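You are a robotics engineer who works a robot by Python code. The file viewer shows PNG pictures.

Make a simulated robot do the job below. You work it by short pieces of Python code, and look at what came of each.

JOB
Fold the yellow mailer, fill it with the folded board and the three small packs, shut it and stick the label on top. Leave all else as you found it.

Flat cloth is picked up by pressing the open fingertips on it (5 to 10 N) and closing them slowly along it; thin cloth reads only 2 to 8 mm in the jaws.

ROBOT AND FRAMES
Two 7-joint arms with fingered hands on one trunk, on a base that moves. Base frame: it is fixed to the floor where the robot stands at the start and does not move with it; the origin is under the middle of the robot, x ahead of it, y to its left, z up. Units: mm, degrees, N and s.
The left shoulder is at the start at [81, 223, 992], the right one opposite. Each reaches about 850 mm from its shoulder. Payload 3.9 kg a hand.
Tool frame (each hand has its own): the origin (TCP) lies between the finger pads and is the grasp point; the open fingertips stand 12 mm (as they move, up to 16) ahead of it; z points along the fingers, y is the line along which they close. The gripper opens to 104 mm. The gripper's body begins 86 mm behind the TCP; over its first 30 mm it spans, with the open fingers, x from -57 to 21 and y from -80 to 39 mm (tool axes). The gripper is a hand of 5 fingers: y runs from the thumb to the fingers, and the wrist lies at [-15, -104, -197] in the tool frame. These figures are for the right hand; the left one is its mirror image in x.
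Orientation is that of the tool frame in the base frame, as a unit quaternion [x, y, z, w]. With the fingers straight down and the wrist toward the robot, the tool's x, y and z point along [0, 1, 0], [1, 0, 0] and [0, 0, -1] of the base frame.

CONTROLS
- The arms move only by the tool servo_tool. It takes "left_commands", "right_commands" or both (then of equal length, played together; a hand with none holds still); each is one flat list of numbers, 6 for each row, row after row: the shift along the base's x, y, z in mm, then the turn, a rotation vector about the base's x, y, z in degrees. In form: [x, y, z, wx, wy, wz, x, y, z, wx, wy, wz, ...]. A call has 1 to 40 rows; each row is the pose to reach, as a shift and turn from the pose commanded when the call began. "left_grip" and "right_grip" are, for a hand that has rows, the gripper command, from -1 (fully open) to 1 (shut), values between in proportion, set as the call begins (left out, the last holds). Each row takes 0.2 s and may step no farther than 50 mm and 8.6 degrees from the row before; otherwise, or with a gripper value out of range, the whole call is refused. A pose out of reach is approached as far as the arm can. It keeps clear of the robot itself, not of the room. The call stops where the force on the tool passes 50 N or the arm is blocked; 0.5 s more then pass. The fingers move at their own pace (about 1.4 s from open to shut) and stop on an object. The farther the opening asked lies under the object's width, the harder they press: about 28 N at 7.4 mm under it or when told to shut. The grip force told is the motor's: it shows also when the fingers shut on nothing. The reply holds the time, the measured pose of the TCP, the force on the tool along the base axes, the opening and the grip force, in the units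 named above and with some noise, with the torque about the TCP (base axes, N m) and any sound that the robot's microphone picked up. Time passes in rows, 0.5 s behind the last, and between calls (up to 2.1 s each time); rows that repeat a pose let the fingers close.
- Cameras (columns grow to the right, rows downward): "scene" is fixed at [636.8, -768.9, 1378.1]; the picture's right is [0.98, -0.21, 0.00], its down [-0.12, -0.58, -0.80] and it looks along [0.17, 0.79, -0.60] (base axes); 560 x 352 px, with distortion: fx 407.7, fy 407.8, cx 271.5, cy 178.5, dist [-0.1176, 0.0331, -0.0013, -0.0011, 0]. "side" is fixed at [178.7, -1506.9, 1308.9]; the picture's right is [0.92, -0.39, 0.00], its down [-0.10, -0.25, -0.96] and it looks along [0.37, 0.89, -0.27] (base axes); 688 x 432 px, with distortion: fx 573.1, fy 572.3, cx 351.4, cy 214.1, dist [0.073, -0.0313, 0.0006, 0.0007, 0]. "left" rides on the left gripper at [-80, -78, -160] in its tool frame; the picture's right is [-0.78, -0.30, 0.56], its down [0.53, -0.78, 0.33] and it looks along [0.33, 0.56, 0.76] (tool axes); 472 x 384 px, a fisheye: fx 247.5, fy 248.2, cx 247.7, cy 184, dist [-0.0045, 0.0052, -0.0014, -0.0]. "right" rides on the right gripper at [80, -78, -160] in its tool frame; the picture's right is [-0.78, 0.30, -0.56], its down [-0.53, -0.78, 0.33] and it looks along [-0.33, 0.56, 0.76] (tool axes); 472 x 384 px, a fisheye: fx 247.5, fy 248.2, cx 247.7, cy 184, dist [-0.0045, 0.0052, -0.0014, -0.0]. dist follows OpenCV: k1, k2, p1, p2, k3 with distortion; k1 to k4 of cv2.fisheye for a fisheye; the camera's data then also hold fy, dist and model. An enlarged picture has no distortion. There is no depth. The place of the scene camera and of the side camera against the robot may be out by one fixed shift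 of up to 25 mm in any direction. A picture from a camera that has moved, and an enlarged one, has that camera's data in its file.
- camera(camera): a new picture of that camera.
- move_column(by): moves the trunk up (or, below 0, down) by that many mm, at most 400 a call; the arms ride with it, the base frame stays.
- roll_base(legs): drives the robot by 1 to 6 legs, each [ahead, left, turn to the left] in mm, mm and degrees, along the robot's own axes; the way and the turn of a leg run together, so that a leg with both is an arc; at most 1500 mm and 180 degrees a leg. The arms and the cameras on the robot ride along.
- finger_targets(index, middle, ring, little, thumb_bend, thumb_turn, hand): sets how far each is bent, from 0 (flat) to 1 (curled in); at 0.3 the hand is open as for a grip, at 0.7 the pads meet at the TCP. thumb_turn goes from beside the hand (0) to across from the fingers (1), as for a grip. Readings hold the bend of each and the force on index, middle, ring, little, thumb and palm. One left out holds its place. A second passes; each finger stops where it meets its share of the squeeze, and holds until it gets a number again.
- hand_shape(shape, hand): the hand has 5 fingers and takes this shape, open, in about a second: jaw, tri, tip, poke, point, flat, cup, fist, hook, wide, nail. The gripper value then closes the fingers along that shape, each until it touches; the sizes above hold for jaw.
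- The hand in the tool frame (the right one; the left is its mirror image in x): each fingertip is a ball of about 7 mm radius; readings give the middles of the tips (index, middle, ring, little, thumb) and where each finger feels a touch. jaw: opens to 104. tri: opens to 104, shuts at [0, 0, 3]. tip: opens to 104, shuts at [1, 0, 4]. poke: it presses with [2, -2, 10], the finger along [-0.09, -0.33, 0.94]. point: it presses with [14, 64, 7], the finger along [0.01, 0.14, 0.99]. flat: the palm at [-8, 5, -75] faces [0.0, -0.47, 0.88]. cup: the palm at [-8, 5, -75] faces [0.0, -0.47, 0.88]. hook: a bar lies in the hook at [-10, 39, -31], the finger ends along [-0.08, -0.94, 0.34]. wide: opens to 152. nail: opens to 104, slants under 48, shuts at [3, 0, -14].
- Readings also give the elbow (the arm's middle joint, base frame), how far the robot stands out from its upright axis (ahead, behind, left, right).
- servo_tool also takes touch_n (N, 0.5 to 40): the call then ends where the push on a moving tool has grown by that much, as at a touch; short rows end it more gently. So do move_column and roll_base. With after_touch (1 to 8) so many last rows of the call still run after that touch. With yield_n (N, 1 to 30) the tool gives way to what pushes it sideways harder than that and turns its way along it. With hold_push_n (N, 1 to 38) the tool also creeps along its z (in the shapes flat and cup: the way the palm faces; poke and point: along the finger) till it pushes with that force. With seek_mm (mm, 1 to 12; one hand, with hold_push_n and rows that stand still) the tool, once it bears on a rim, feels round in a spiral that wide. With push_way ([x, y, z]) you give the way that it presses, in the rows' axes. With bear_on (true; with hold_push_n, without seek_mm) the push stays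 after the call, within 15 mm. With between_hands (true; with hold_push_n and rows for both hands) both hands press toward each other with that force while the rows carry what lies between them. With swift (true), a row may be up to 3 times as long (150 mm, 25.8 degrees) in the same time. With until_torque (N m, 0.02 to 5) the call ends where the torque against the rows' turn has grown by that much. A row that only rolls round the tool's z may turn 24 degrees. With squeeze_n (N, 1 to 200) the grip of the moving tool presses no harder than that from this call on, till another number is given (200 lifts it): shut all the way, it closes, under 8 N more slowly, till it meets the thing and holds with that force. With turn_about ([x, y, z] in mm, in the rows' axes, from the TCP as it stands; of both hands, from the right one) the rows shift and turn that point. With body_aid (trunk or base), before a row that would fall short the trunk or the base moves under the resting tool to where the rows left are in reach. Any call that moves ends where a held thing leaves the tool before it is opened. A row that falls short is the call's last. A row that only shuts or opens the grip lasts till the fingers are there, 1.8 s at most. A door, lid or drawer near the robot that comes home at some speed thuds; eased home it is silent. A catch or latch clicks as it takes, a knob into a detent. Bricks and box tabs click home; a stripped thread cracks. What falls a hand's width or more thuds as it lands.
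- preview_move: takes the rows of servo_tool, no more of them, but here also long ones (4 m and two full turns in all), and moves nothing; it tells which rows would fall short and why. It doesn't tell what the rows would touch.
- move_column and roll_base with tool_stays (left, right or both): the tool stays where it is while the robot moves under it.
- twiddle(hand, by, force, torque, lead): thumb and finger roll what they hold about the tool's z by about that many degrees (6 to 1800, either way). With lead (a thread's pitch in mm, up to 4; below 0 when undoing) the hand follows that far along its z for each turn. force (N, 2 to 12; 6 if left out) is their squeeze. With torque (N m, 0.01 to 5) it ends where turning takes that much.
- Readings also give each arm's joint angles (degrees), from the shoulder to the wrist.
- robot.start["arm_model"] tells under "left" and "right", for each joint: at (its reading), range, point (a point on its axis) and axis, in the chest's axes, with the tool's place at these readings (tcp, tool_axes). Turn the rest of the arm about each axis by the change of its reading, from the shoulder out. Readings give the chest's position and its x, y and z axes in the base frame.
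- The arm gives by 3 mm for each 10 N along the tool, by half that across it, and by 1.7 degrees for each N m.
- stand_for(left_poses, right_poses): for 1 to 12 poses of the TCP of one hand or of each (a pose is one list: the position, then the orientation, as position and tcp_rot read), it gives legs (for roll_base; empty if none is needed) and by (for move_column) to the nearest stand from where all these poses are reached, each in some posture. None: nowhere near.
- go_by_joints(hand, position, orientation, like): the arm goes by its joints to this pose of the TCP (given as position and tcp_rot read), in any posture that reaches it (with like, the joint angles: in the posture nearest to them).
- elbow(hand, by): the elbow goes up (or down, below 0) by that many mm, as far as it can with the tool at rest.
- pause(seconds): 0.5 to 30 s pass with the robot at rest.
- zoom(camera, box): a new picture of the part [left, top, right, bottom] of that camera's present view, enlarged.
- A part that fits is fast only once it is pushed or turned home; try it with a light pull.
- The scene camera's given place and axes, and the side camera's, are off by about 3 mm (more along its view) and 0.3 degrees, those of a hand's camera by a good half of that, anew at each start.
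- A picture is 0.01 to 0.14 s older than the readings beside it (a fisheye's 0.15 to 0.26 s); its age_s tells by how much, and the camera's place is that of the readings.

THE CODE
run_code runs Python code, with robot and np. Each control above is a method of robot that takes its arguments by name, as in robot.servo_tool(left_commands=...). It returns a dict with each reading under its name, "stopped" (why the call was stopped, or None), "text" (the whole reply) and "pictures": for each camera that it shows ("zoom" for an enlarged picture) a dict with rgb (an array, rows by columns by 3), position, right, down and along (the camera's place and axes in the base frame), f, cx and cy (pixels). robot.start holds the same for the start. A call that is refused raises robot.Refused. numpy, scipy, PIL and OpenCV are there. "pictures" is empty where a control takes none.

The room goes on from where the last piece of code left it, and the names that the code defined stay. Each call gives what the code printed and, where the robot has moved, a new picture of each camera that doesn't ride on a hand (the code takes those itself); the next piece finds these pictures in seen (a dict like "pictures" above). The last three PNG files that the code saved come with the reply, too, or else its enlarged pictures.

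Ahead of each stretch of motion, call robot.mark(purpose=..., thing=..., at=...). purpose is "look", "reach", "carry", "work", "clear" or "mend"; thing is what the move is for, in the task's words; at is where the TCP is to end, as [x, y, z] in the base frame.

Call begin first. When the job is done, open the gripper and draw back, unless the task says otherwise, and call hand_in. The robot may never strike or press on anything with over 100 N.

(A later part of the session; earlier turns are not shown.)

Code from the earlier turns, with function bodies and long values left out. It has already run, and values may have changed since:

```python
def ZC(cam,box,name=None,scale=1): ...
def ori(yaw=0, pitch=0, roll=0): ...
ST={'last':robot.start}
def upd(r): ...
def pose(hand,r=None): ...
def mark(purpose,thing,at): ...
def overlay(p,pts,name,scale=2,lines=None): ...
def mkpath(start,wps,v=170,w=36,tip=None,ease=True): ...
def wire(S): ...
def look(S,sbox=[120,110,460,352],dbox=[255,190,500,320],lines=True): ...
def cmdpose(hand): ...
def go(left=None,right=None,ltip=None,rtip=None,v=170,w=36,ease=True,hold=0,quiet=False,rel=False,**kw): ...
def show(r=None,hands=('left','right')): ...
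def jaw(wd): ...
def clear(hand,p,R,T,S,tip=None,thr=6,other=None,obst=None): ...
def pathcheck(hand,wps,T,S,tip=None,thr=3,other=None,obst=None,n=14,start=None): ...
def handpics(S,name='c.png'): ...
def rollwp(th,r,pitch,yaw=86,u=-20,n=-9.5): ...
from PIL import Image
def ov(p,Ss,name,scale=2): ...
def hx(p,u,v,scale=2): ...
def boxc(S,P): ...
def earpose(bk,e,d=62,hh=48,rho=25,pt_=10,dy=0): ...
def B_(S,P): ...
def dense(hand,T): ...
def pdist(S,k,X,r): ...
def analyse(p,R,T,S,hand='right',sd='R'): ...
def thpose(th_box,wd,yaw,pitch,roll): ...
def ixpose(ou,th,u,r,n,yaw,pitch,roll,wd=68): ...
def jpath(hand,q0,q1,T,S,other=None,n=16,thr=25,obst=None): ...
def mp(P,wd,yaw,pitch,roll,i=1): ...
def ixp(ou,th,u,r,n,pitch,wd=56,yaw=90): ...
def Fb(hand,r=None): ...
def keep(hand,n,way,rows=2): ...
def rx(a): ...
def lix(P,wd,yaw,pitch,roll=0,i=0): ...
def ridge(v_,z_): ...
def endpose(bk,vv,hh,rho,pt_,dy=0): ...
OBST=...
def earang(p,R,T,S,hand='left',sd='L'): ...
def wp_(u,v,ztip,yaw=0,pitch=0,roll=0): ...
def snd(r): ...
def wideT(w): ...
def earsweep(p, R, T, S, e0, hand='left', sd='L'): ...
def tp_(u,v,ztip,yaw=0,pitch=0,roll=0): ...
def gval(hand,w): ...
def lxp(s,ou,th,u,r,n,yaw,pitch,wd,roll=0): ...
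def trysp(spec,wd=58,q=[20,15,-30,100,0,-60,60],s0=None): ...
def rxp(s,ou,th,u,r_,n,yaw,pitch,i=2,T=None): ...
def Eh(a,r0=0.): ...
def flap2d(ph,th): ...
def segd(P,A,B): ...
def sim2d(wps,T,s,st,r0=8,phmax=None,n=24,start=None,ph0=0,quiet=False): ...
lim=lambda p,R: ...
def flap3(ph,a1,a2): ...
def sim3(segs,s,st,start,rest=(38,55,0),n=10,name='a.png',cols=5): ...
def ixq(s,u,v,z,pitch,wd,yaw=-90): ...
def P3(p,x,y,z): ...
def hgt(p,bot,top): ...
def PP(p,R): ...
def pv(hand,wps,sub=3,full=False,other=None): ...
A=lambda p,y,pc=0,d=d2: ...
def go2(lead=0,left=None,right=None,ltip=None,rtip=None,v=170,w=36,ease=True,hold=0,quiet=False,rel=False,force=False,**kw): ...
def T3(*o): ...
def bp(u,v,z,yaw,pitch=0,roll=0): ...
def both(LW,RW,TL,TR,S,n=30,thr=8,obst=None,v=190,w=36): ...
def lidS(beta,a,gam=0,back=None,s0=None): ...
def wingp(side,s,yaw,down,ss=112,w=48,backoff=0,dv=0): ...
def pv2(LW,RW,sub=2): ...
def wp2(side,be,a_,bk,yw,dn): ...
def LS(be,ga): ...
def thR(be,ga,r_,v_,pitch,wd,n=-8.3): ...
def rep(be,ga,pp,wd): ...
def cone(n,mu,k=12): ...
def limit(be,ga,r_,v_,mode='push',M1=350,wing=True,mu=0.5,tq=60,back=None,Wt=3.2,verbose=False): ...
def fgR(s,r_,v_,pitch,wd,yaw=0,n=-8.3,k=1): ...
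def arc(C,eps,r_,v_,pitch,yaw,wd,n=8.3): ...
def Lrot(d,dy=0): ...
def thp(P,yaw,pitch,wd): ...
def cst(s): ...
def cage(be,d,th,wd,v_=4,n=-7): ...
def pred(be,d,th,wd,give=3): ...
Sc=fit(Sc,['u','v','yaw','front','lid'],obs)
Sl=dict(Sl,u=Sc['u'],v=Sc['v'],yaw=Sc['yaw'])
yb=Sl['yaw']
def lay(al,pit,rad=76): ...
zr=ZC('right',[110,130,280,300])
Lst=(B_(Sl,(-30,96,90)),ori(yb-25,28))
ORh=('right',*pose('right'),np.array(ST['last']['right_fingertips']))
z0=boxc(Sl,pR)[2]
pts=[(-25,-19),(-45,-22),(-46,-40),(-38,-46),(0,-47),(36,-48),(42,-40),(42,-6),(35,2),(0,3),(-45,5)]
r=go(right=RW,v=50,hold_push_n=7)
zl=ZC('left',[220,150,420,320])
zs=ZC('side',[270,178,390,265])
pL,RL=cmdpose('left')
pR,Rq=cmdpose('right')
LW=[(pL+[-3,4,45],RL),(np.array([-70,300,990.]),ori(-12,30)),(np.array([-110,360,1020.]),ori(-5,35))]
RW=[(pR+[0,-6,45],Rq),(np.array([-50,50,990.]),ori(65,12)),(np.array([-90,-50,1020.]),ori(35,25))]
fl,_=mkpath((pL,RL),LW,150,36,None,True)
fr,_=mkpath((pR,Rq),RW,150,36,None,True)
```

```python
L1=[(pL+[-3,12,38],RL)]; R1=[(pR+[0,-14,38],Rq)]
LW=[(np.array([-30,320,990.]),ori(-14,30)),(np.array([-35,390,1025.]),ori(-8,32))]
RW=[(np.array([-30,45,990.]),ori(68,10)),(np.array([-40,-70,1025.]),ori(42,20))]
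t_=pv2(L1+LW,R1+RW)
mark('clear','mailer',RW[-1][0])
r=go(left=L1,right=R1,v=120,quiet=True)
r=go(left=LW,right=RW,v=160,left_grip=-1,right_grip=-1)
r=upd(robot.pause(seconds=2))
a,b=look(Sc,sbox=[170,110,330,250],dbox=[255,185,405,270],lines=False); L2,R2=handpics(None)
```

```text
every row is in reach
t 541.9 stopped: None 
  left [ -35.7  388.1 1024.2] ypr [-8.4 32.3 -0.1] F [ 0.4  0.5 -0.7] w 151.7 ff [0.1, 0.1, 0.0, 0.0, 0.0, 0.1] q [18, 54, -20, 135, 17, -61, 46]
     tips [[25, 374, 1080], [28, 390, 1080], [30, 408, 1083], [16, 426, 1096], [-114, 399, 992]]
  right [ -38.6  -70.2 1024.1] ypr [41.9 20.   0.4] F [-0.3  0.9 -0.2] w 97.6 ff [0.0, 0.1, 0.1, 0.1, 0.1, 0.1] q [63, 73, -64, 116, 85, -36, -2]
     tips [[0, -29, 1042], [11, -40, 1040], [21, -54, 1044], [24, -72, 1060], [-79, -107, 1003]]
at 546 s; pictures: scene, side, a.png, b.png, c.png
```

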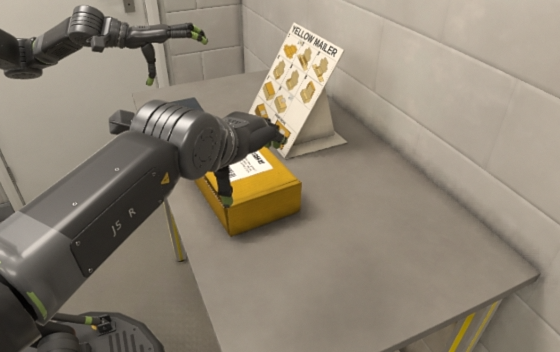

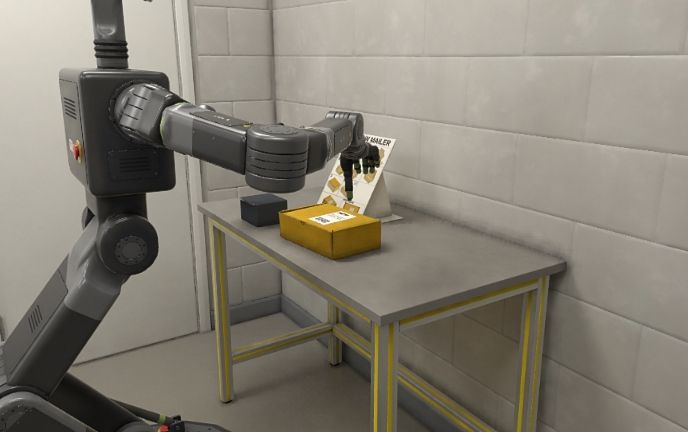

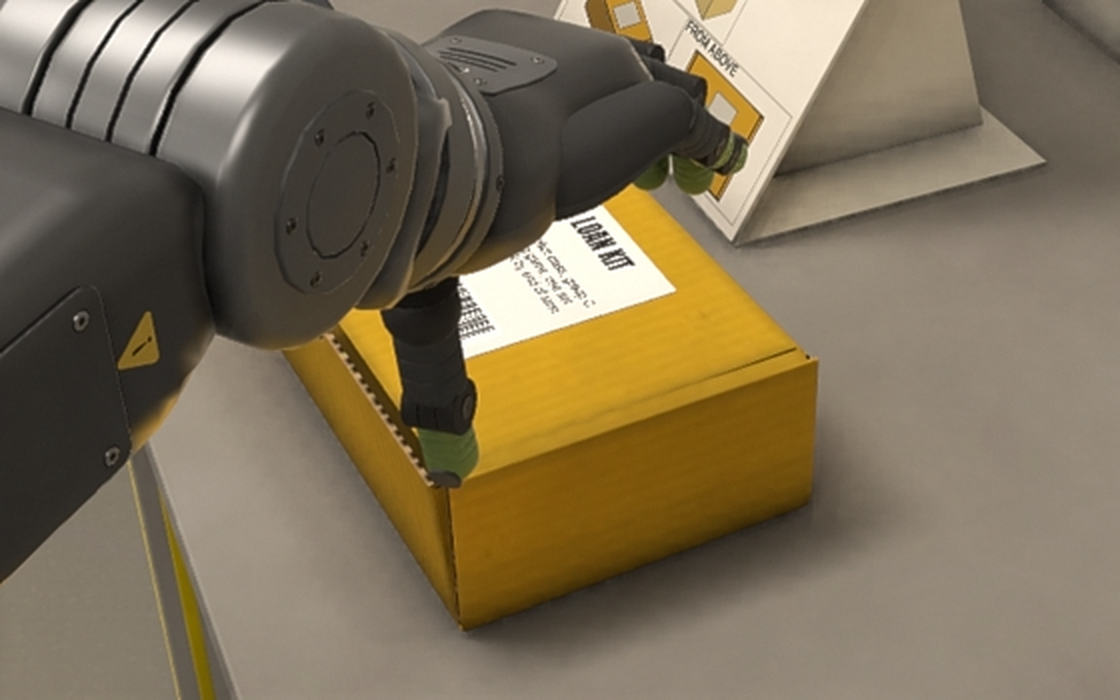

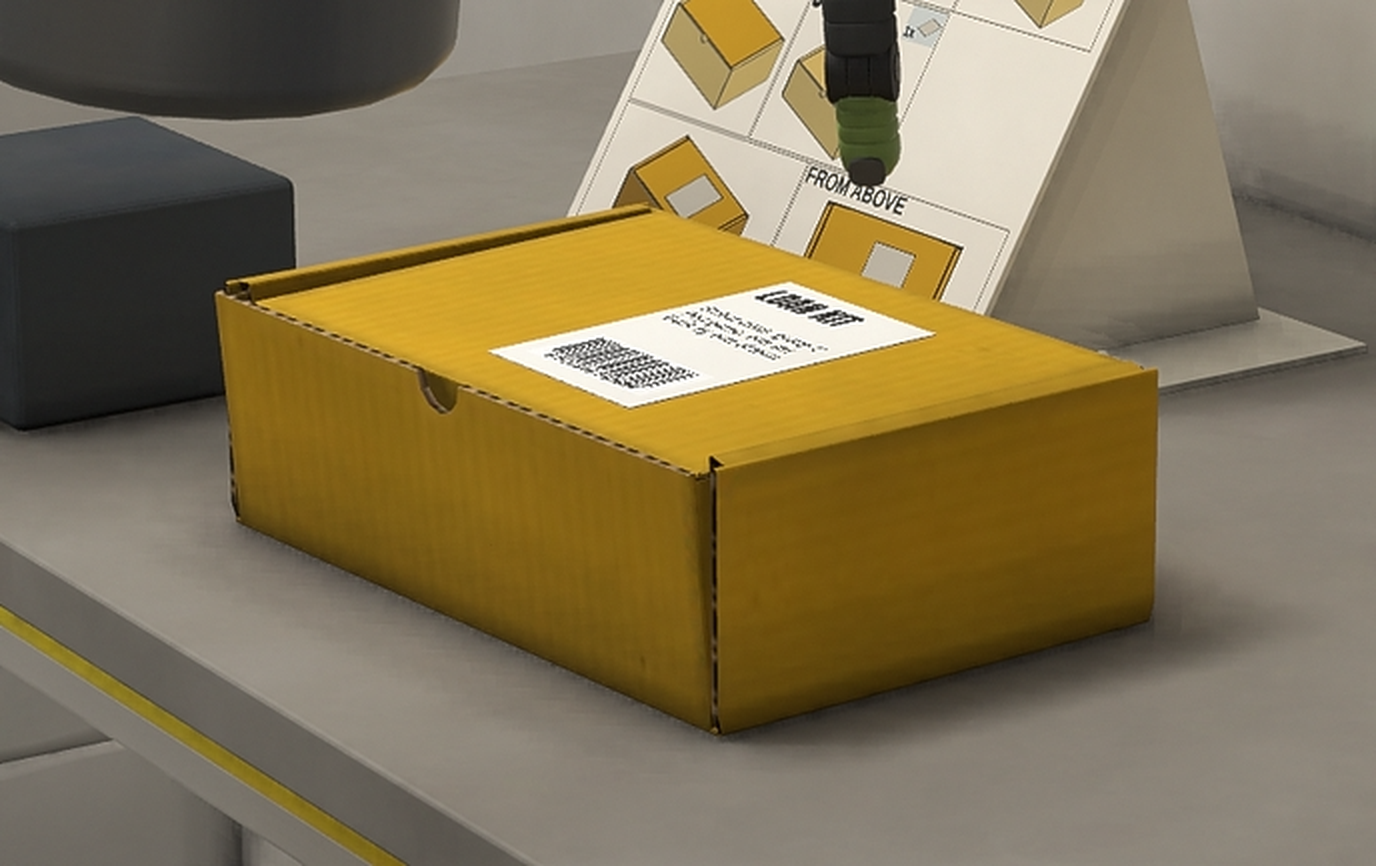

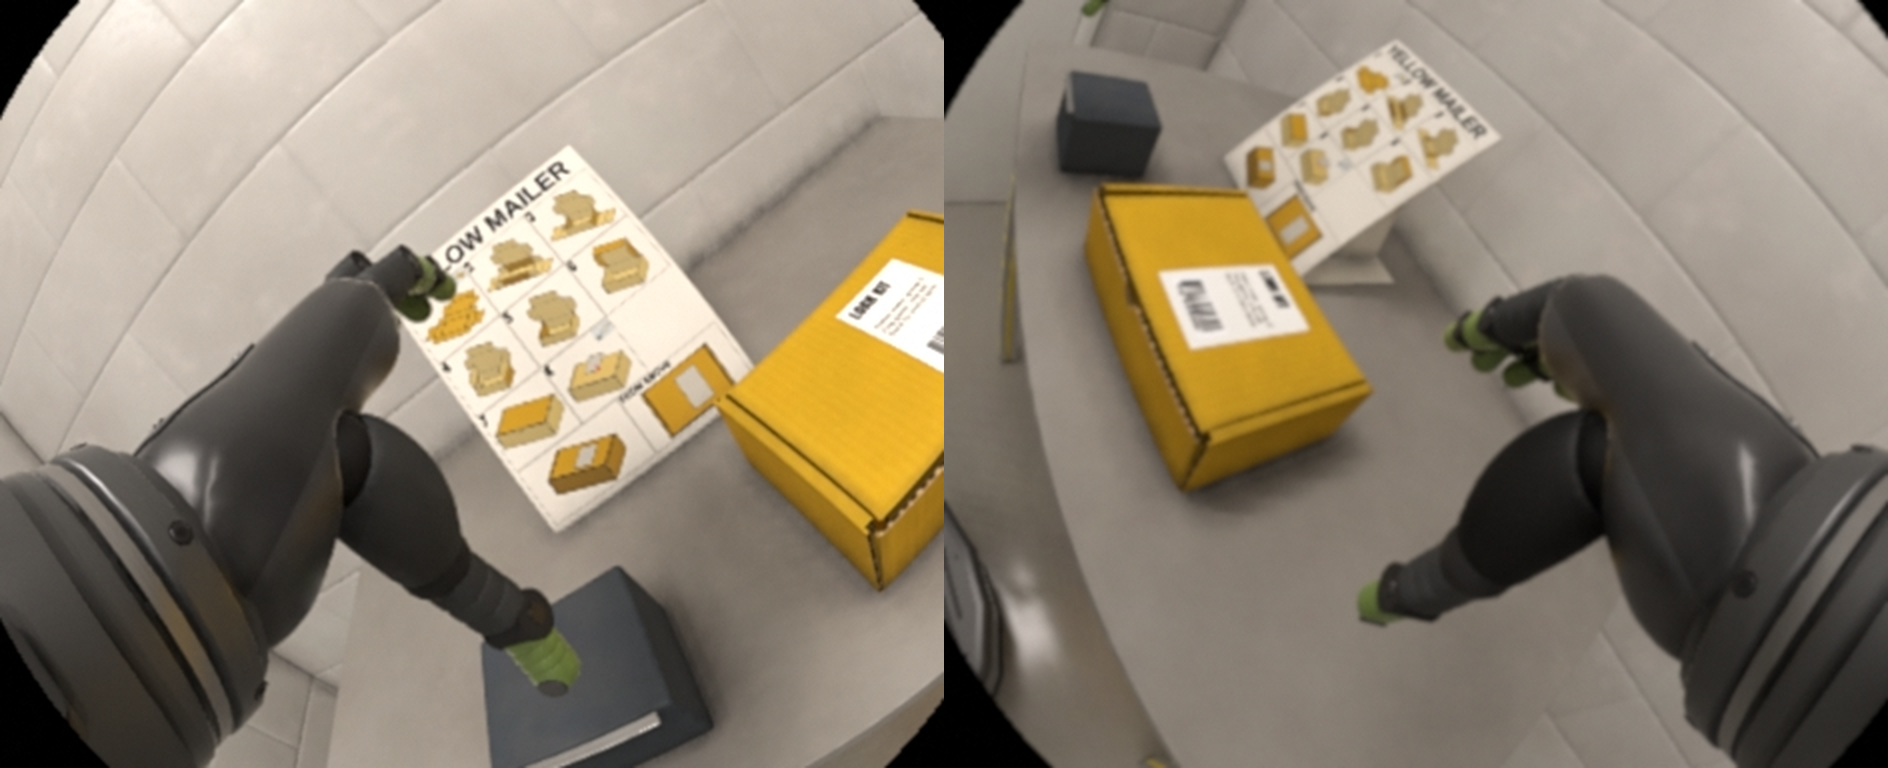

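```python
r=upd(robot.pause(seconds=10))
b2=ZC('side',[255,185,405,270])
A=np.asarray(b['rgb']).astype(float); B2=np.asarray(b2['rgb']).astype(float)
def lab(im):
    m=(im.min(2)>215); H_,W_=m.shape; m[:int(H_*0.31)]=False; m[int(H_*0.5):]=False; m[:,:int(W_*0.34)]=False; m[:,int(W_*0.69):]=False; ys,xs=np.nonzero(m); return round(xs.mean(),2),round(ys.mean(),2),len(xs)
print(lab(A),lab(B2),np.abs(A-B2).mean().round(2))
overlay(b2,None,'a.png',2,None)
s0=robot.start['pictures']; sc=robot.camera(camera='scene')['pictures']['scene']; sd=robot.camera(camera='side')['pictures']['side']
Image.fromarray(np.hstack([np.asarray(s0['scene']['rgb']),np.asarray(sc['rgb'])]).astype(np.uint8)).resize((1680,528)).save('b.png')
Image.fromarray(np.hstack([np.asarray(s0['side']['rgb']),np.asarray(sd['rgb'])]).astype(np.uint8)).save('c.png')
```

```text
(np.float64(357.54), np.float64(171.67), 4886) (np.float64(357.51), np.float64(171.67), 4885) 0.81
at 559 s; pictures: scene, side, a.png, b.png, c.png
```

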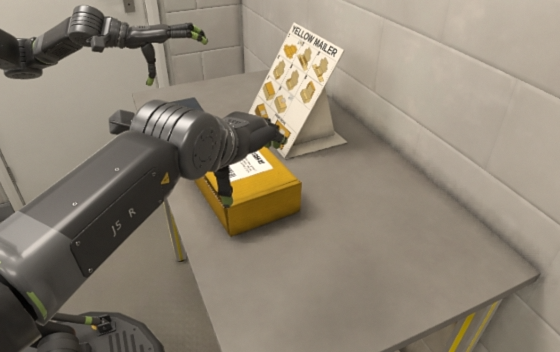

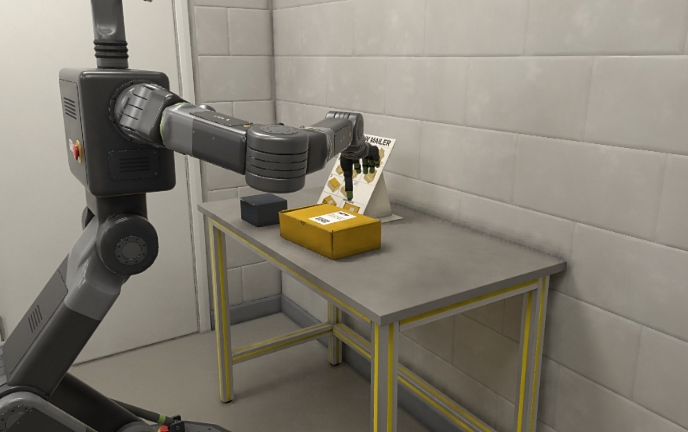

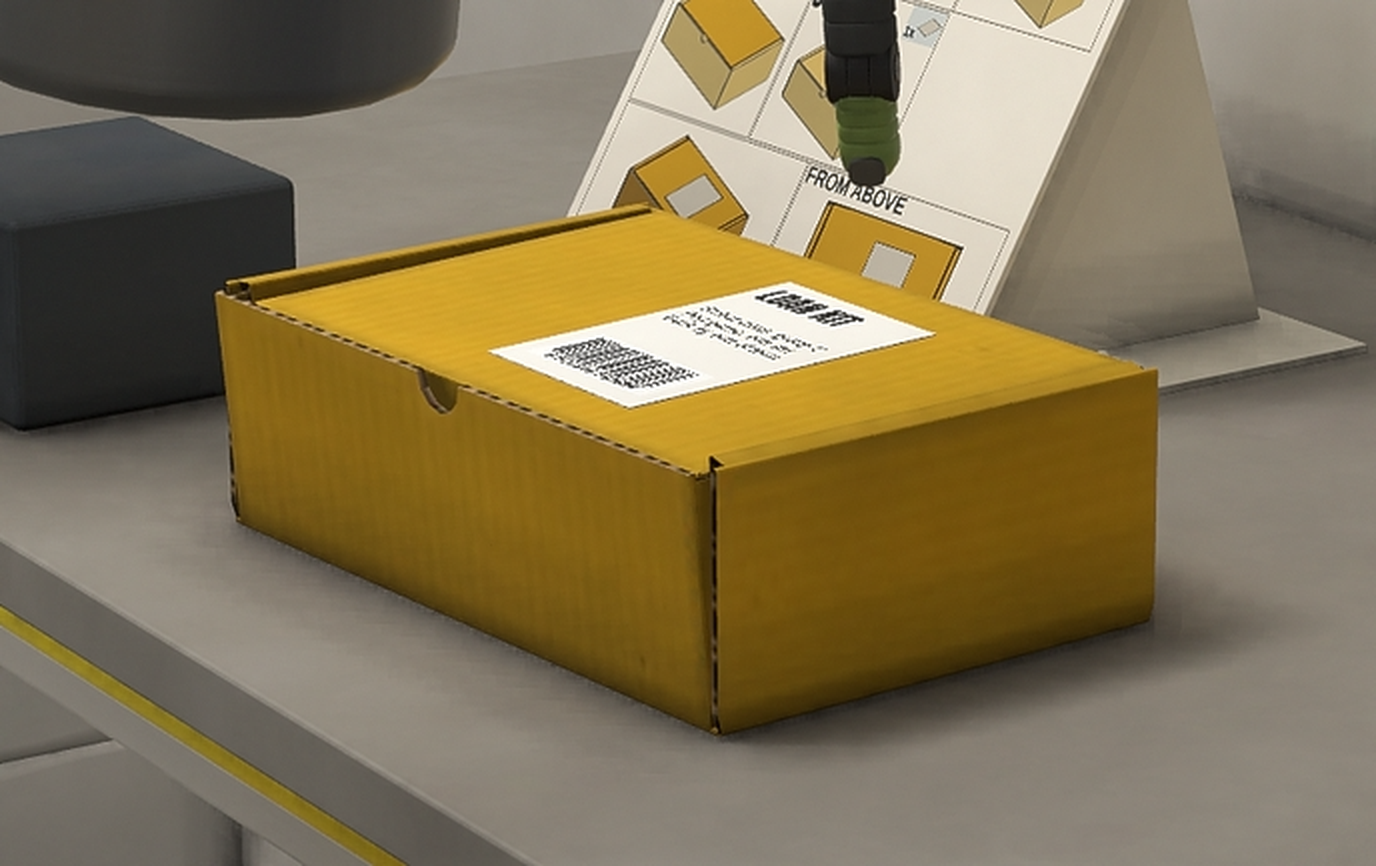

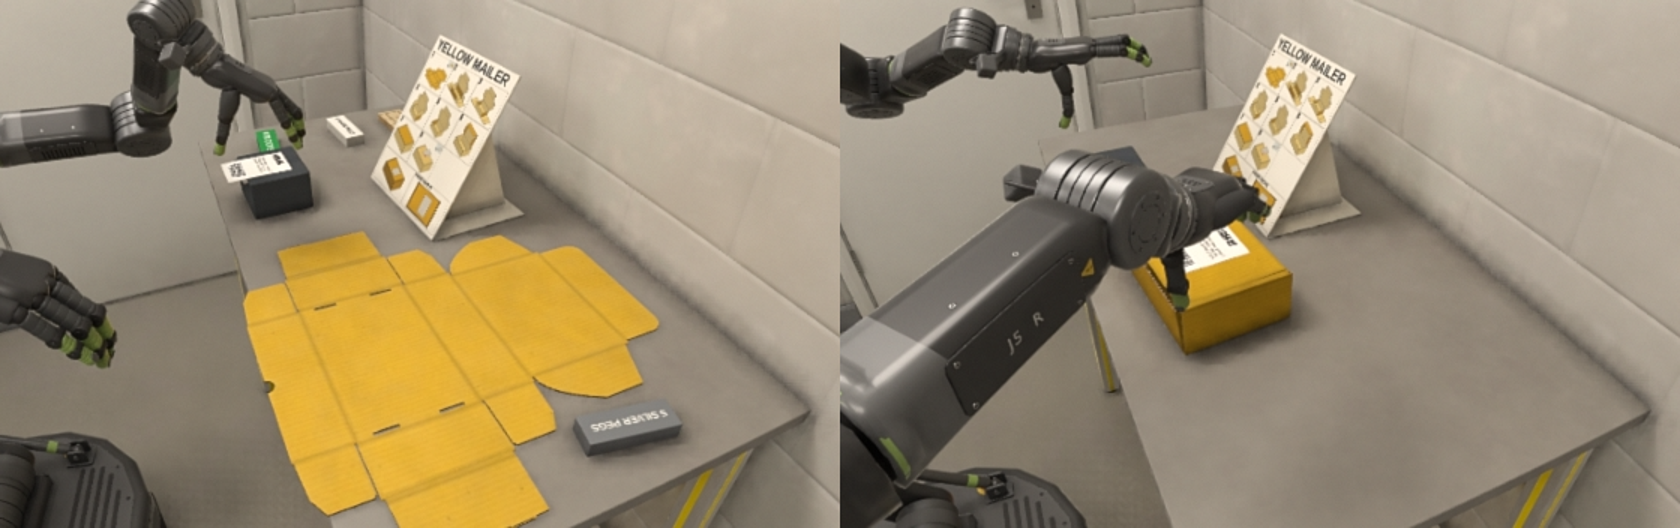

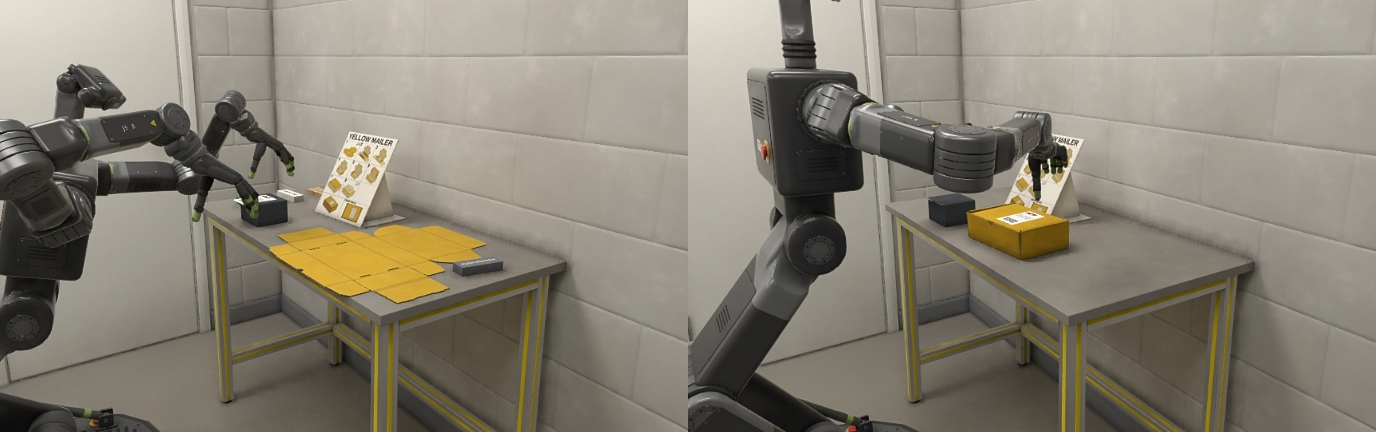

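Request:
hand_in()

```text
Handed in.
```

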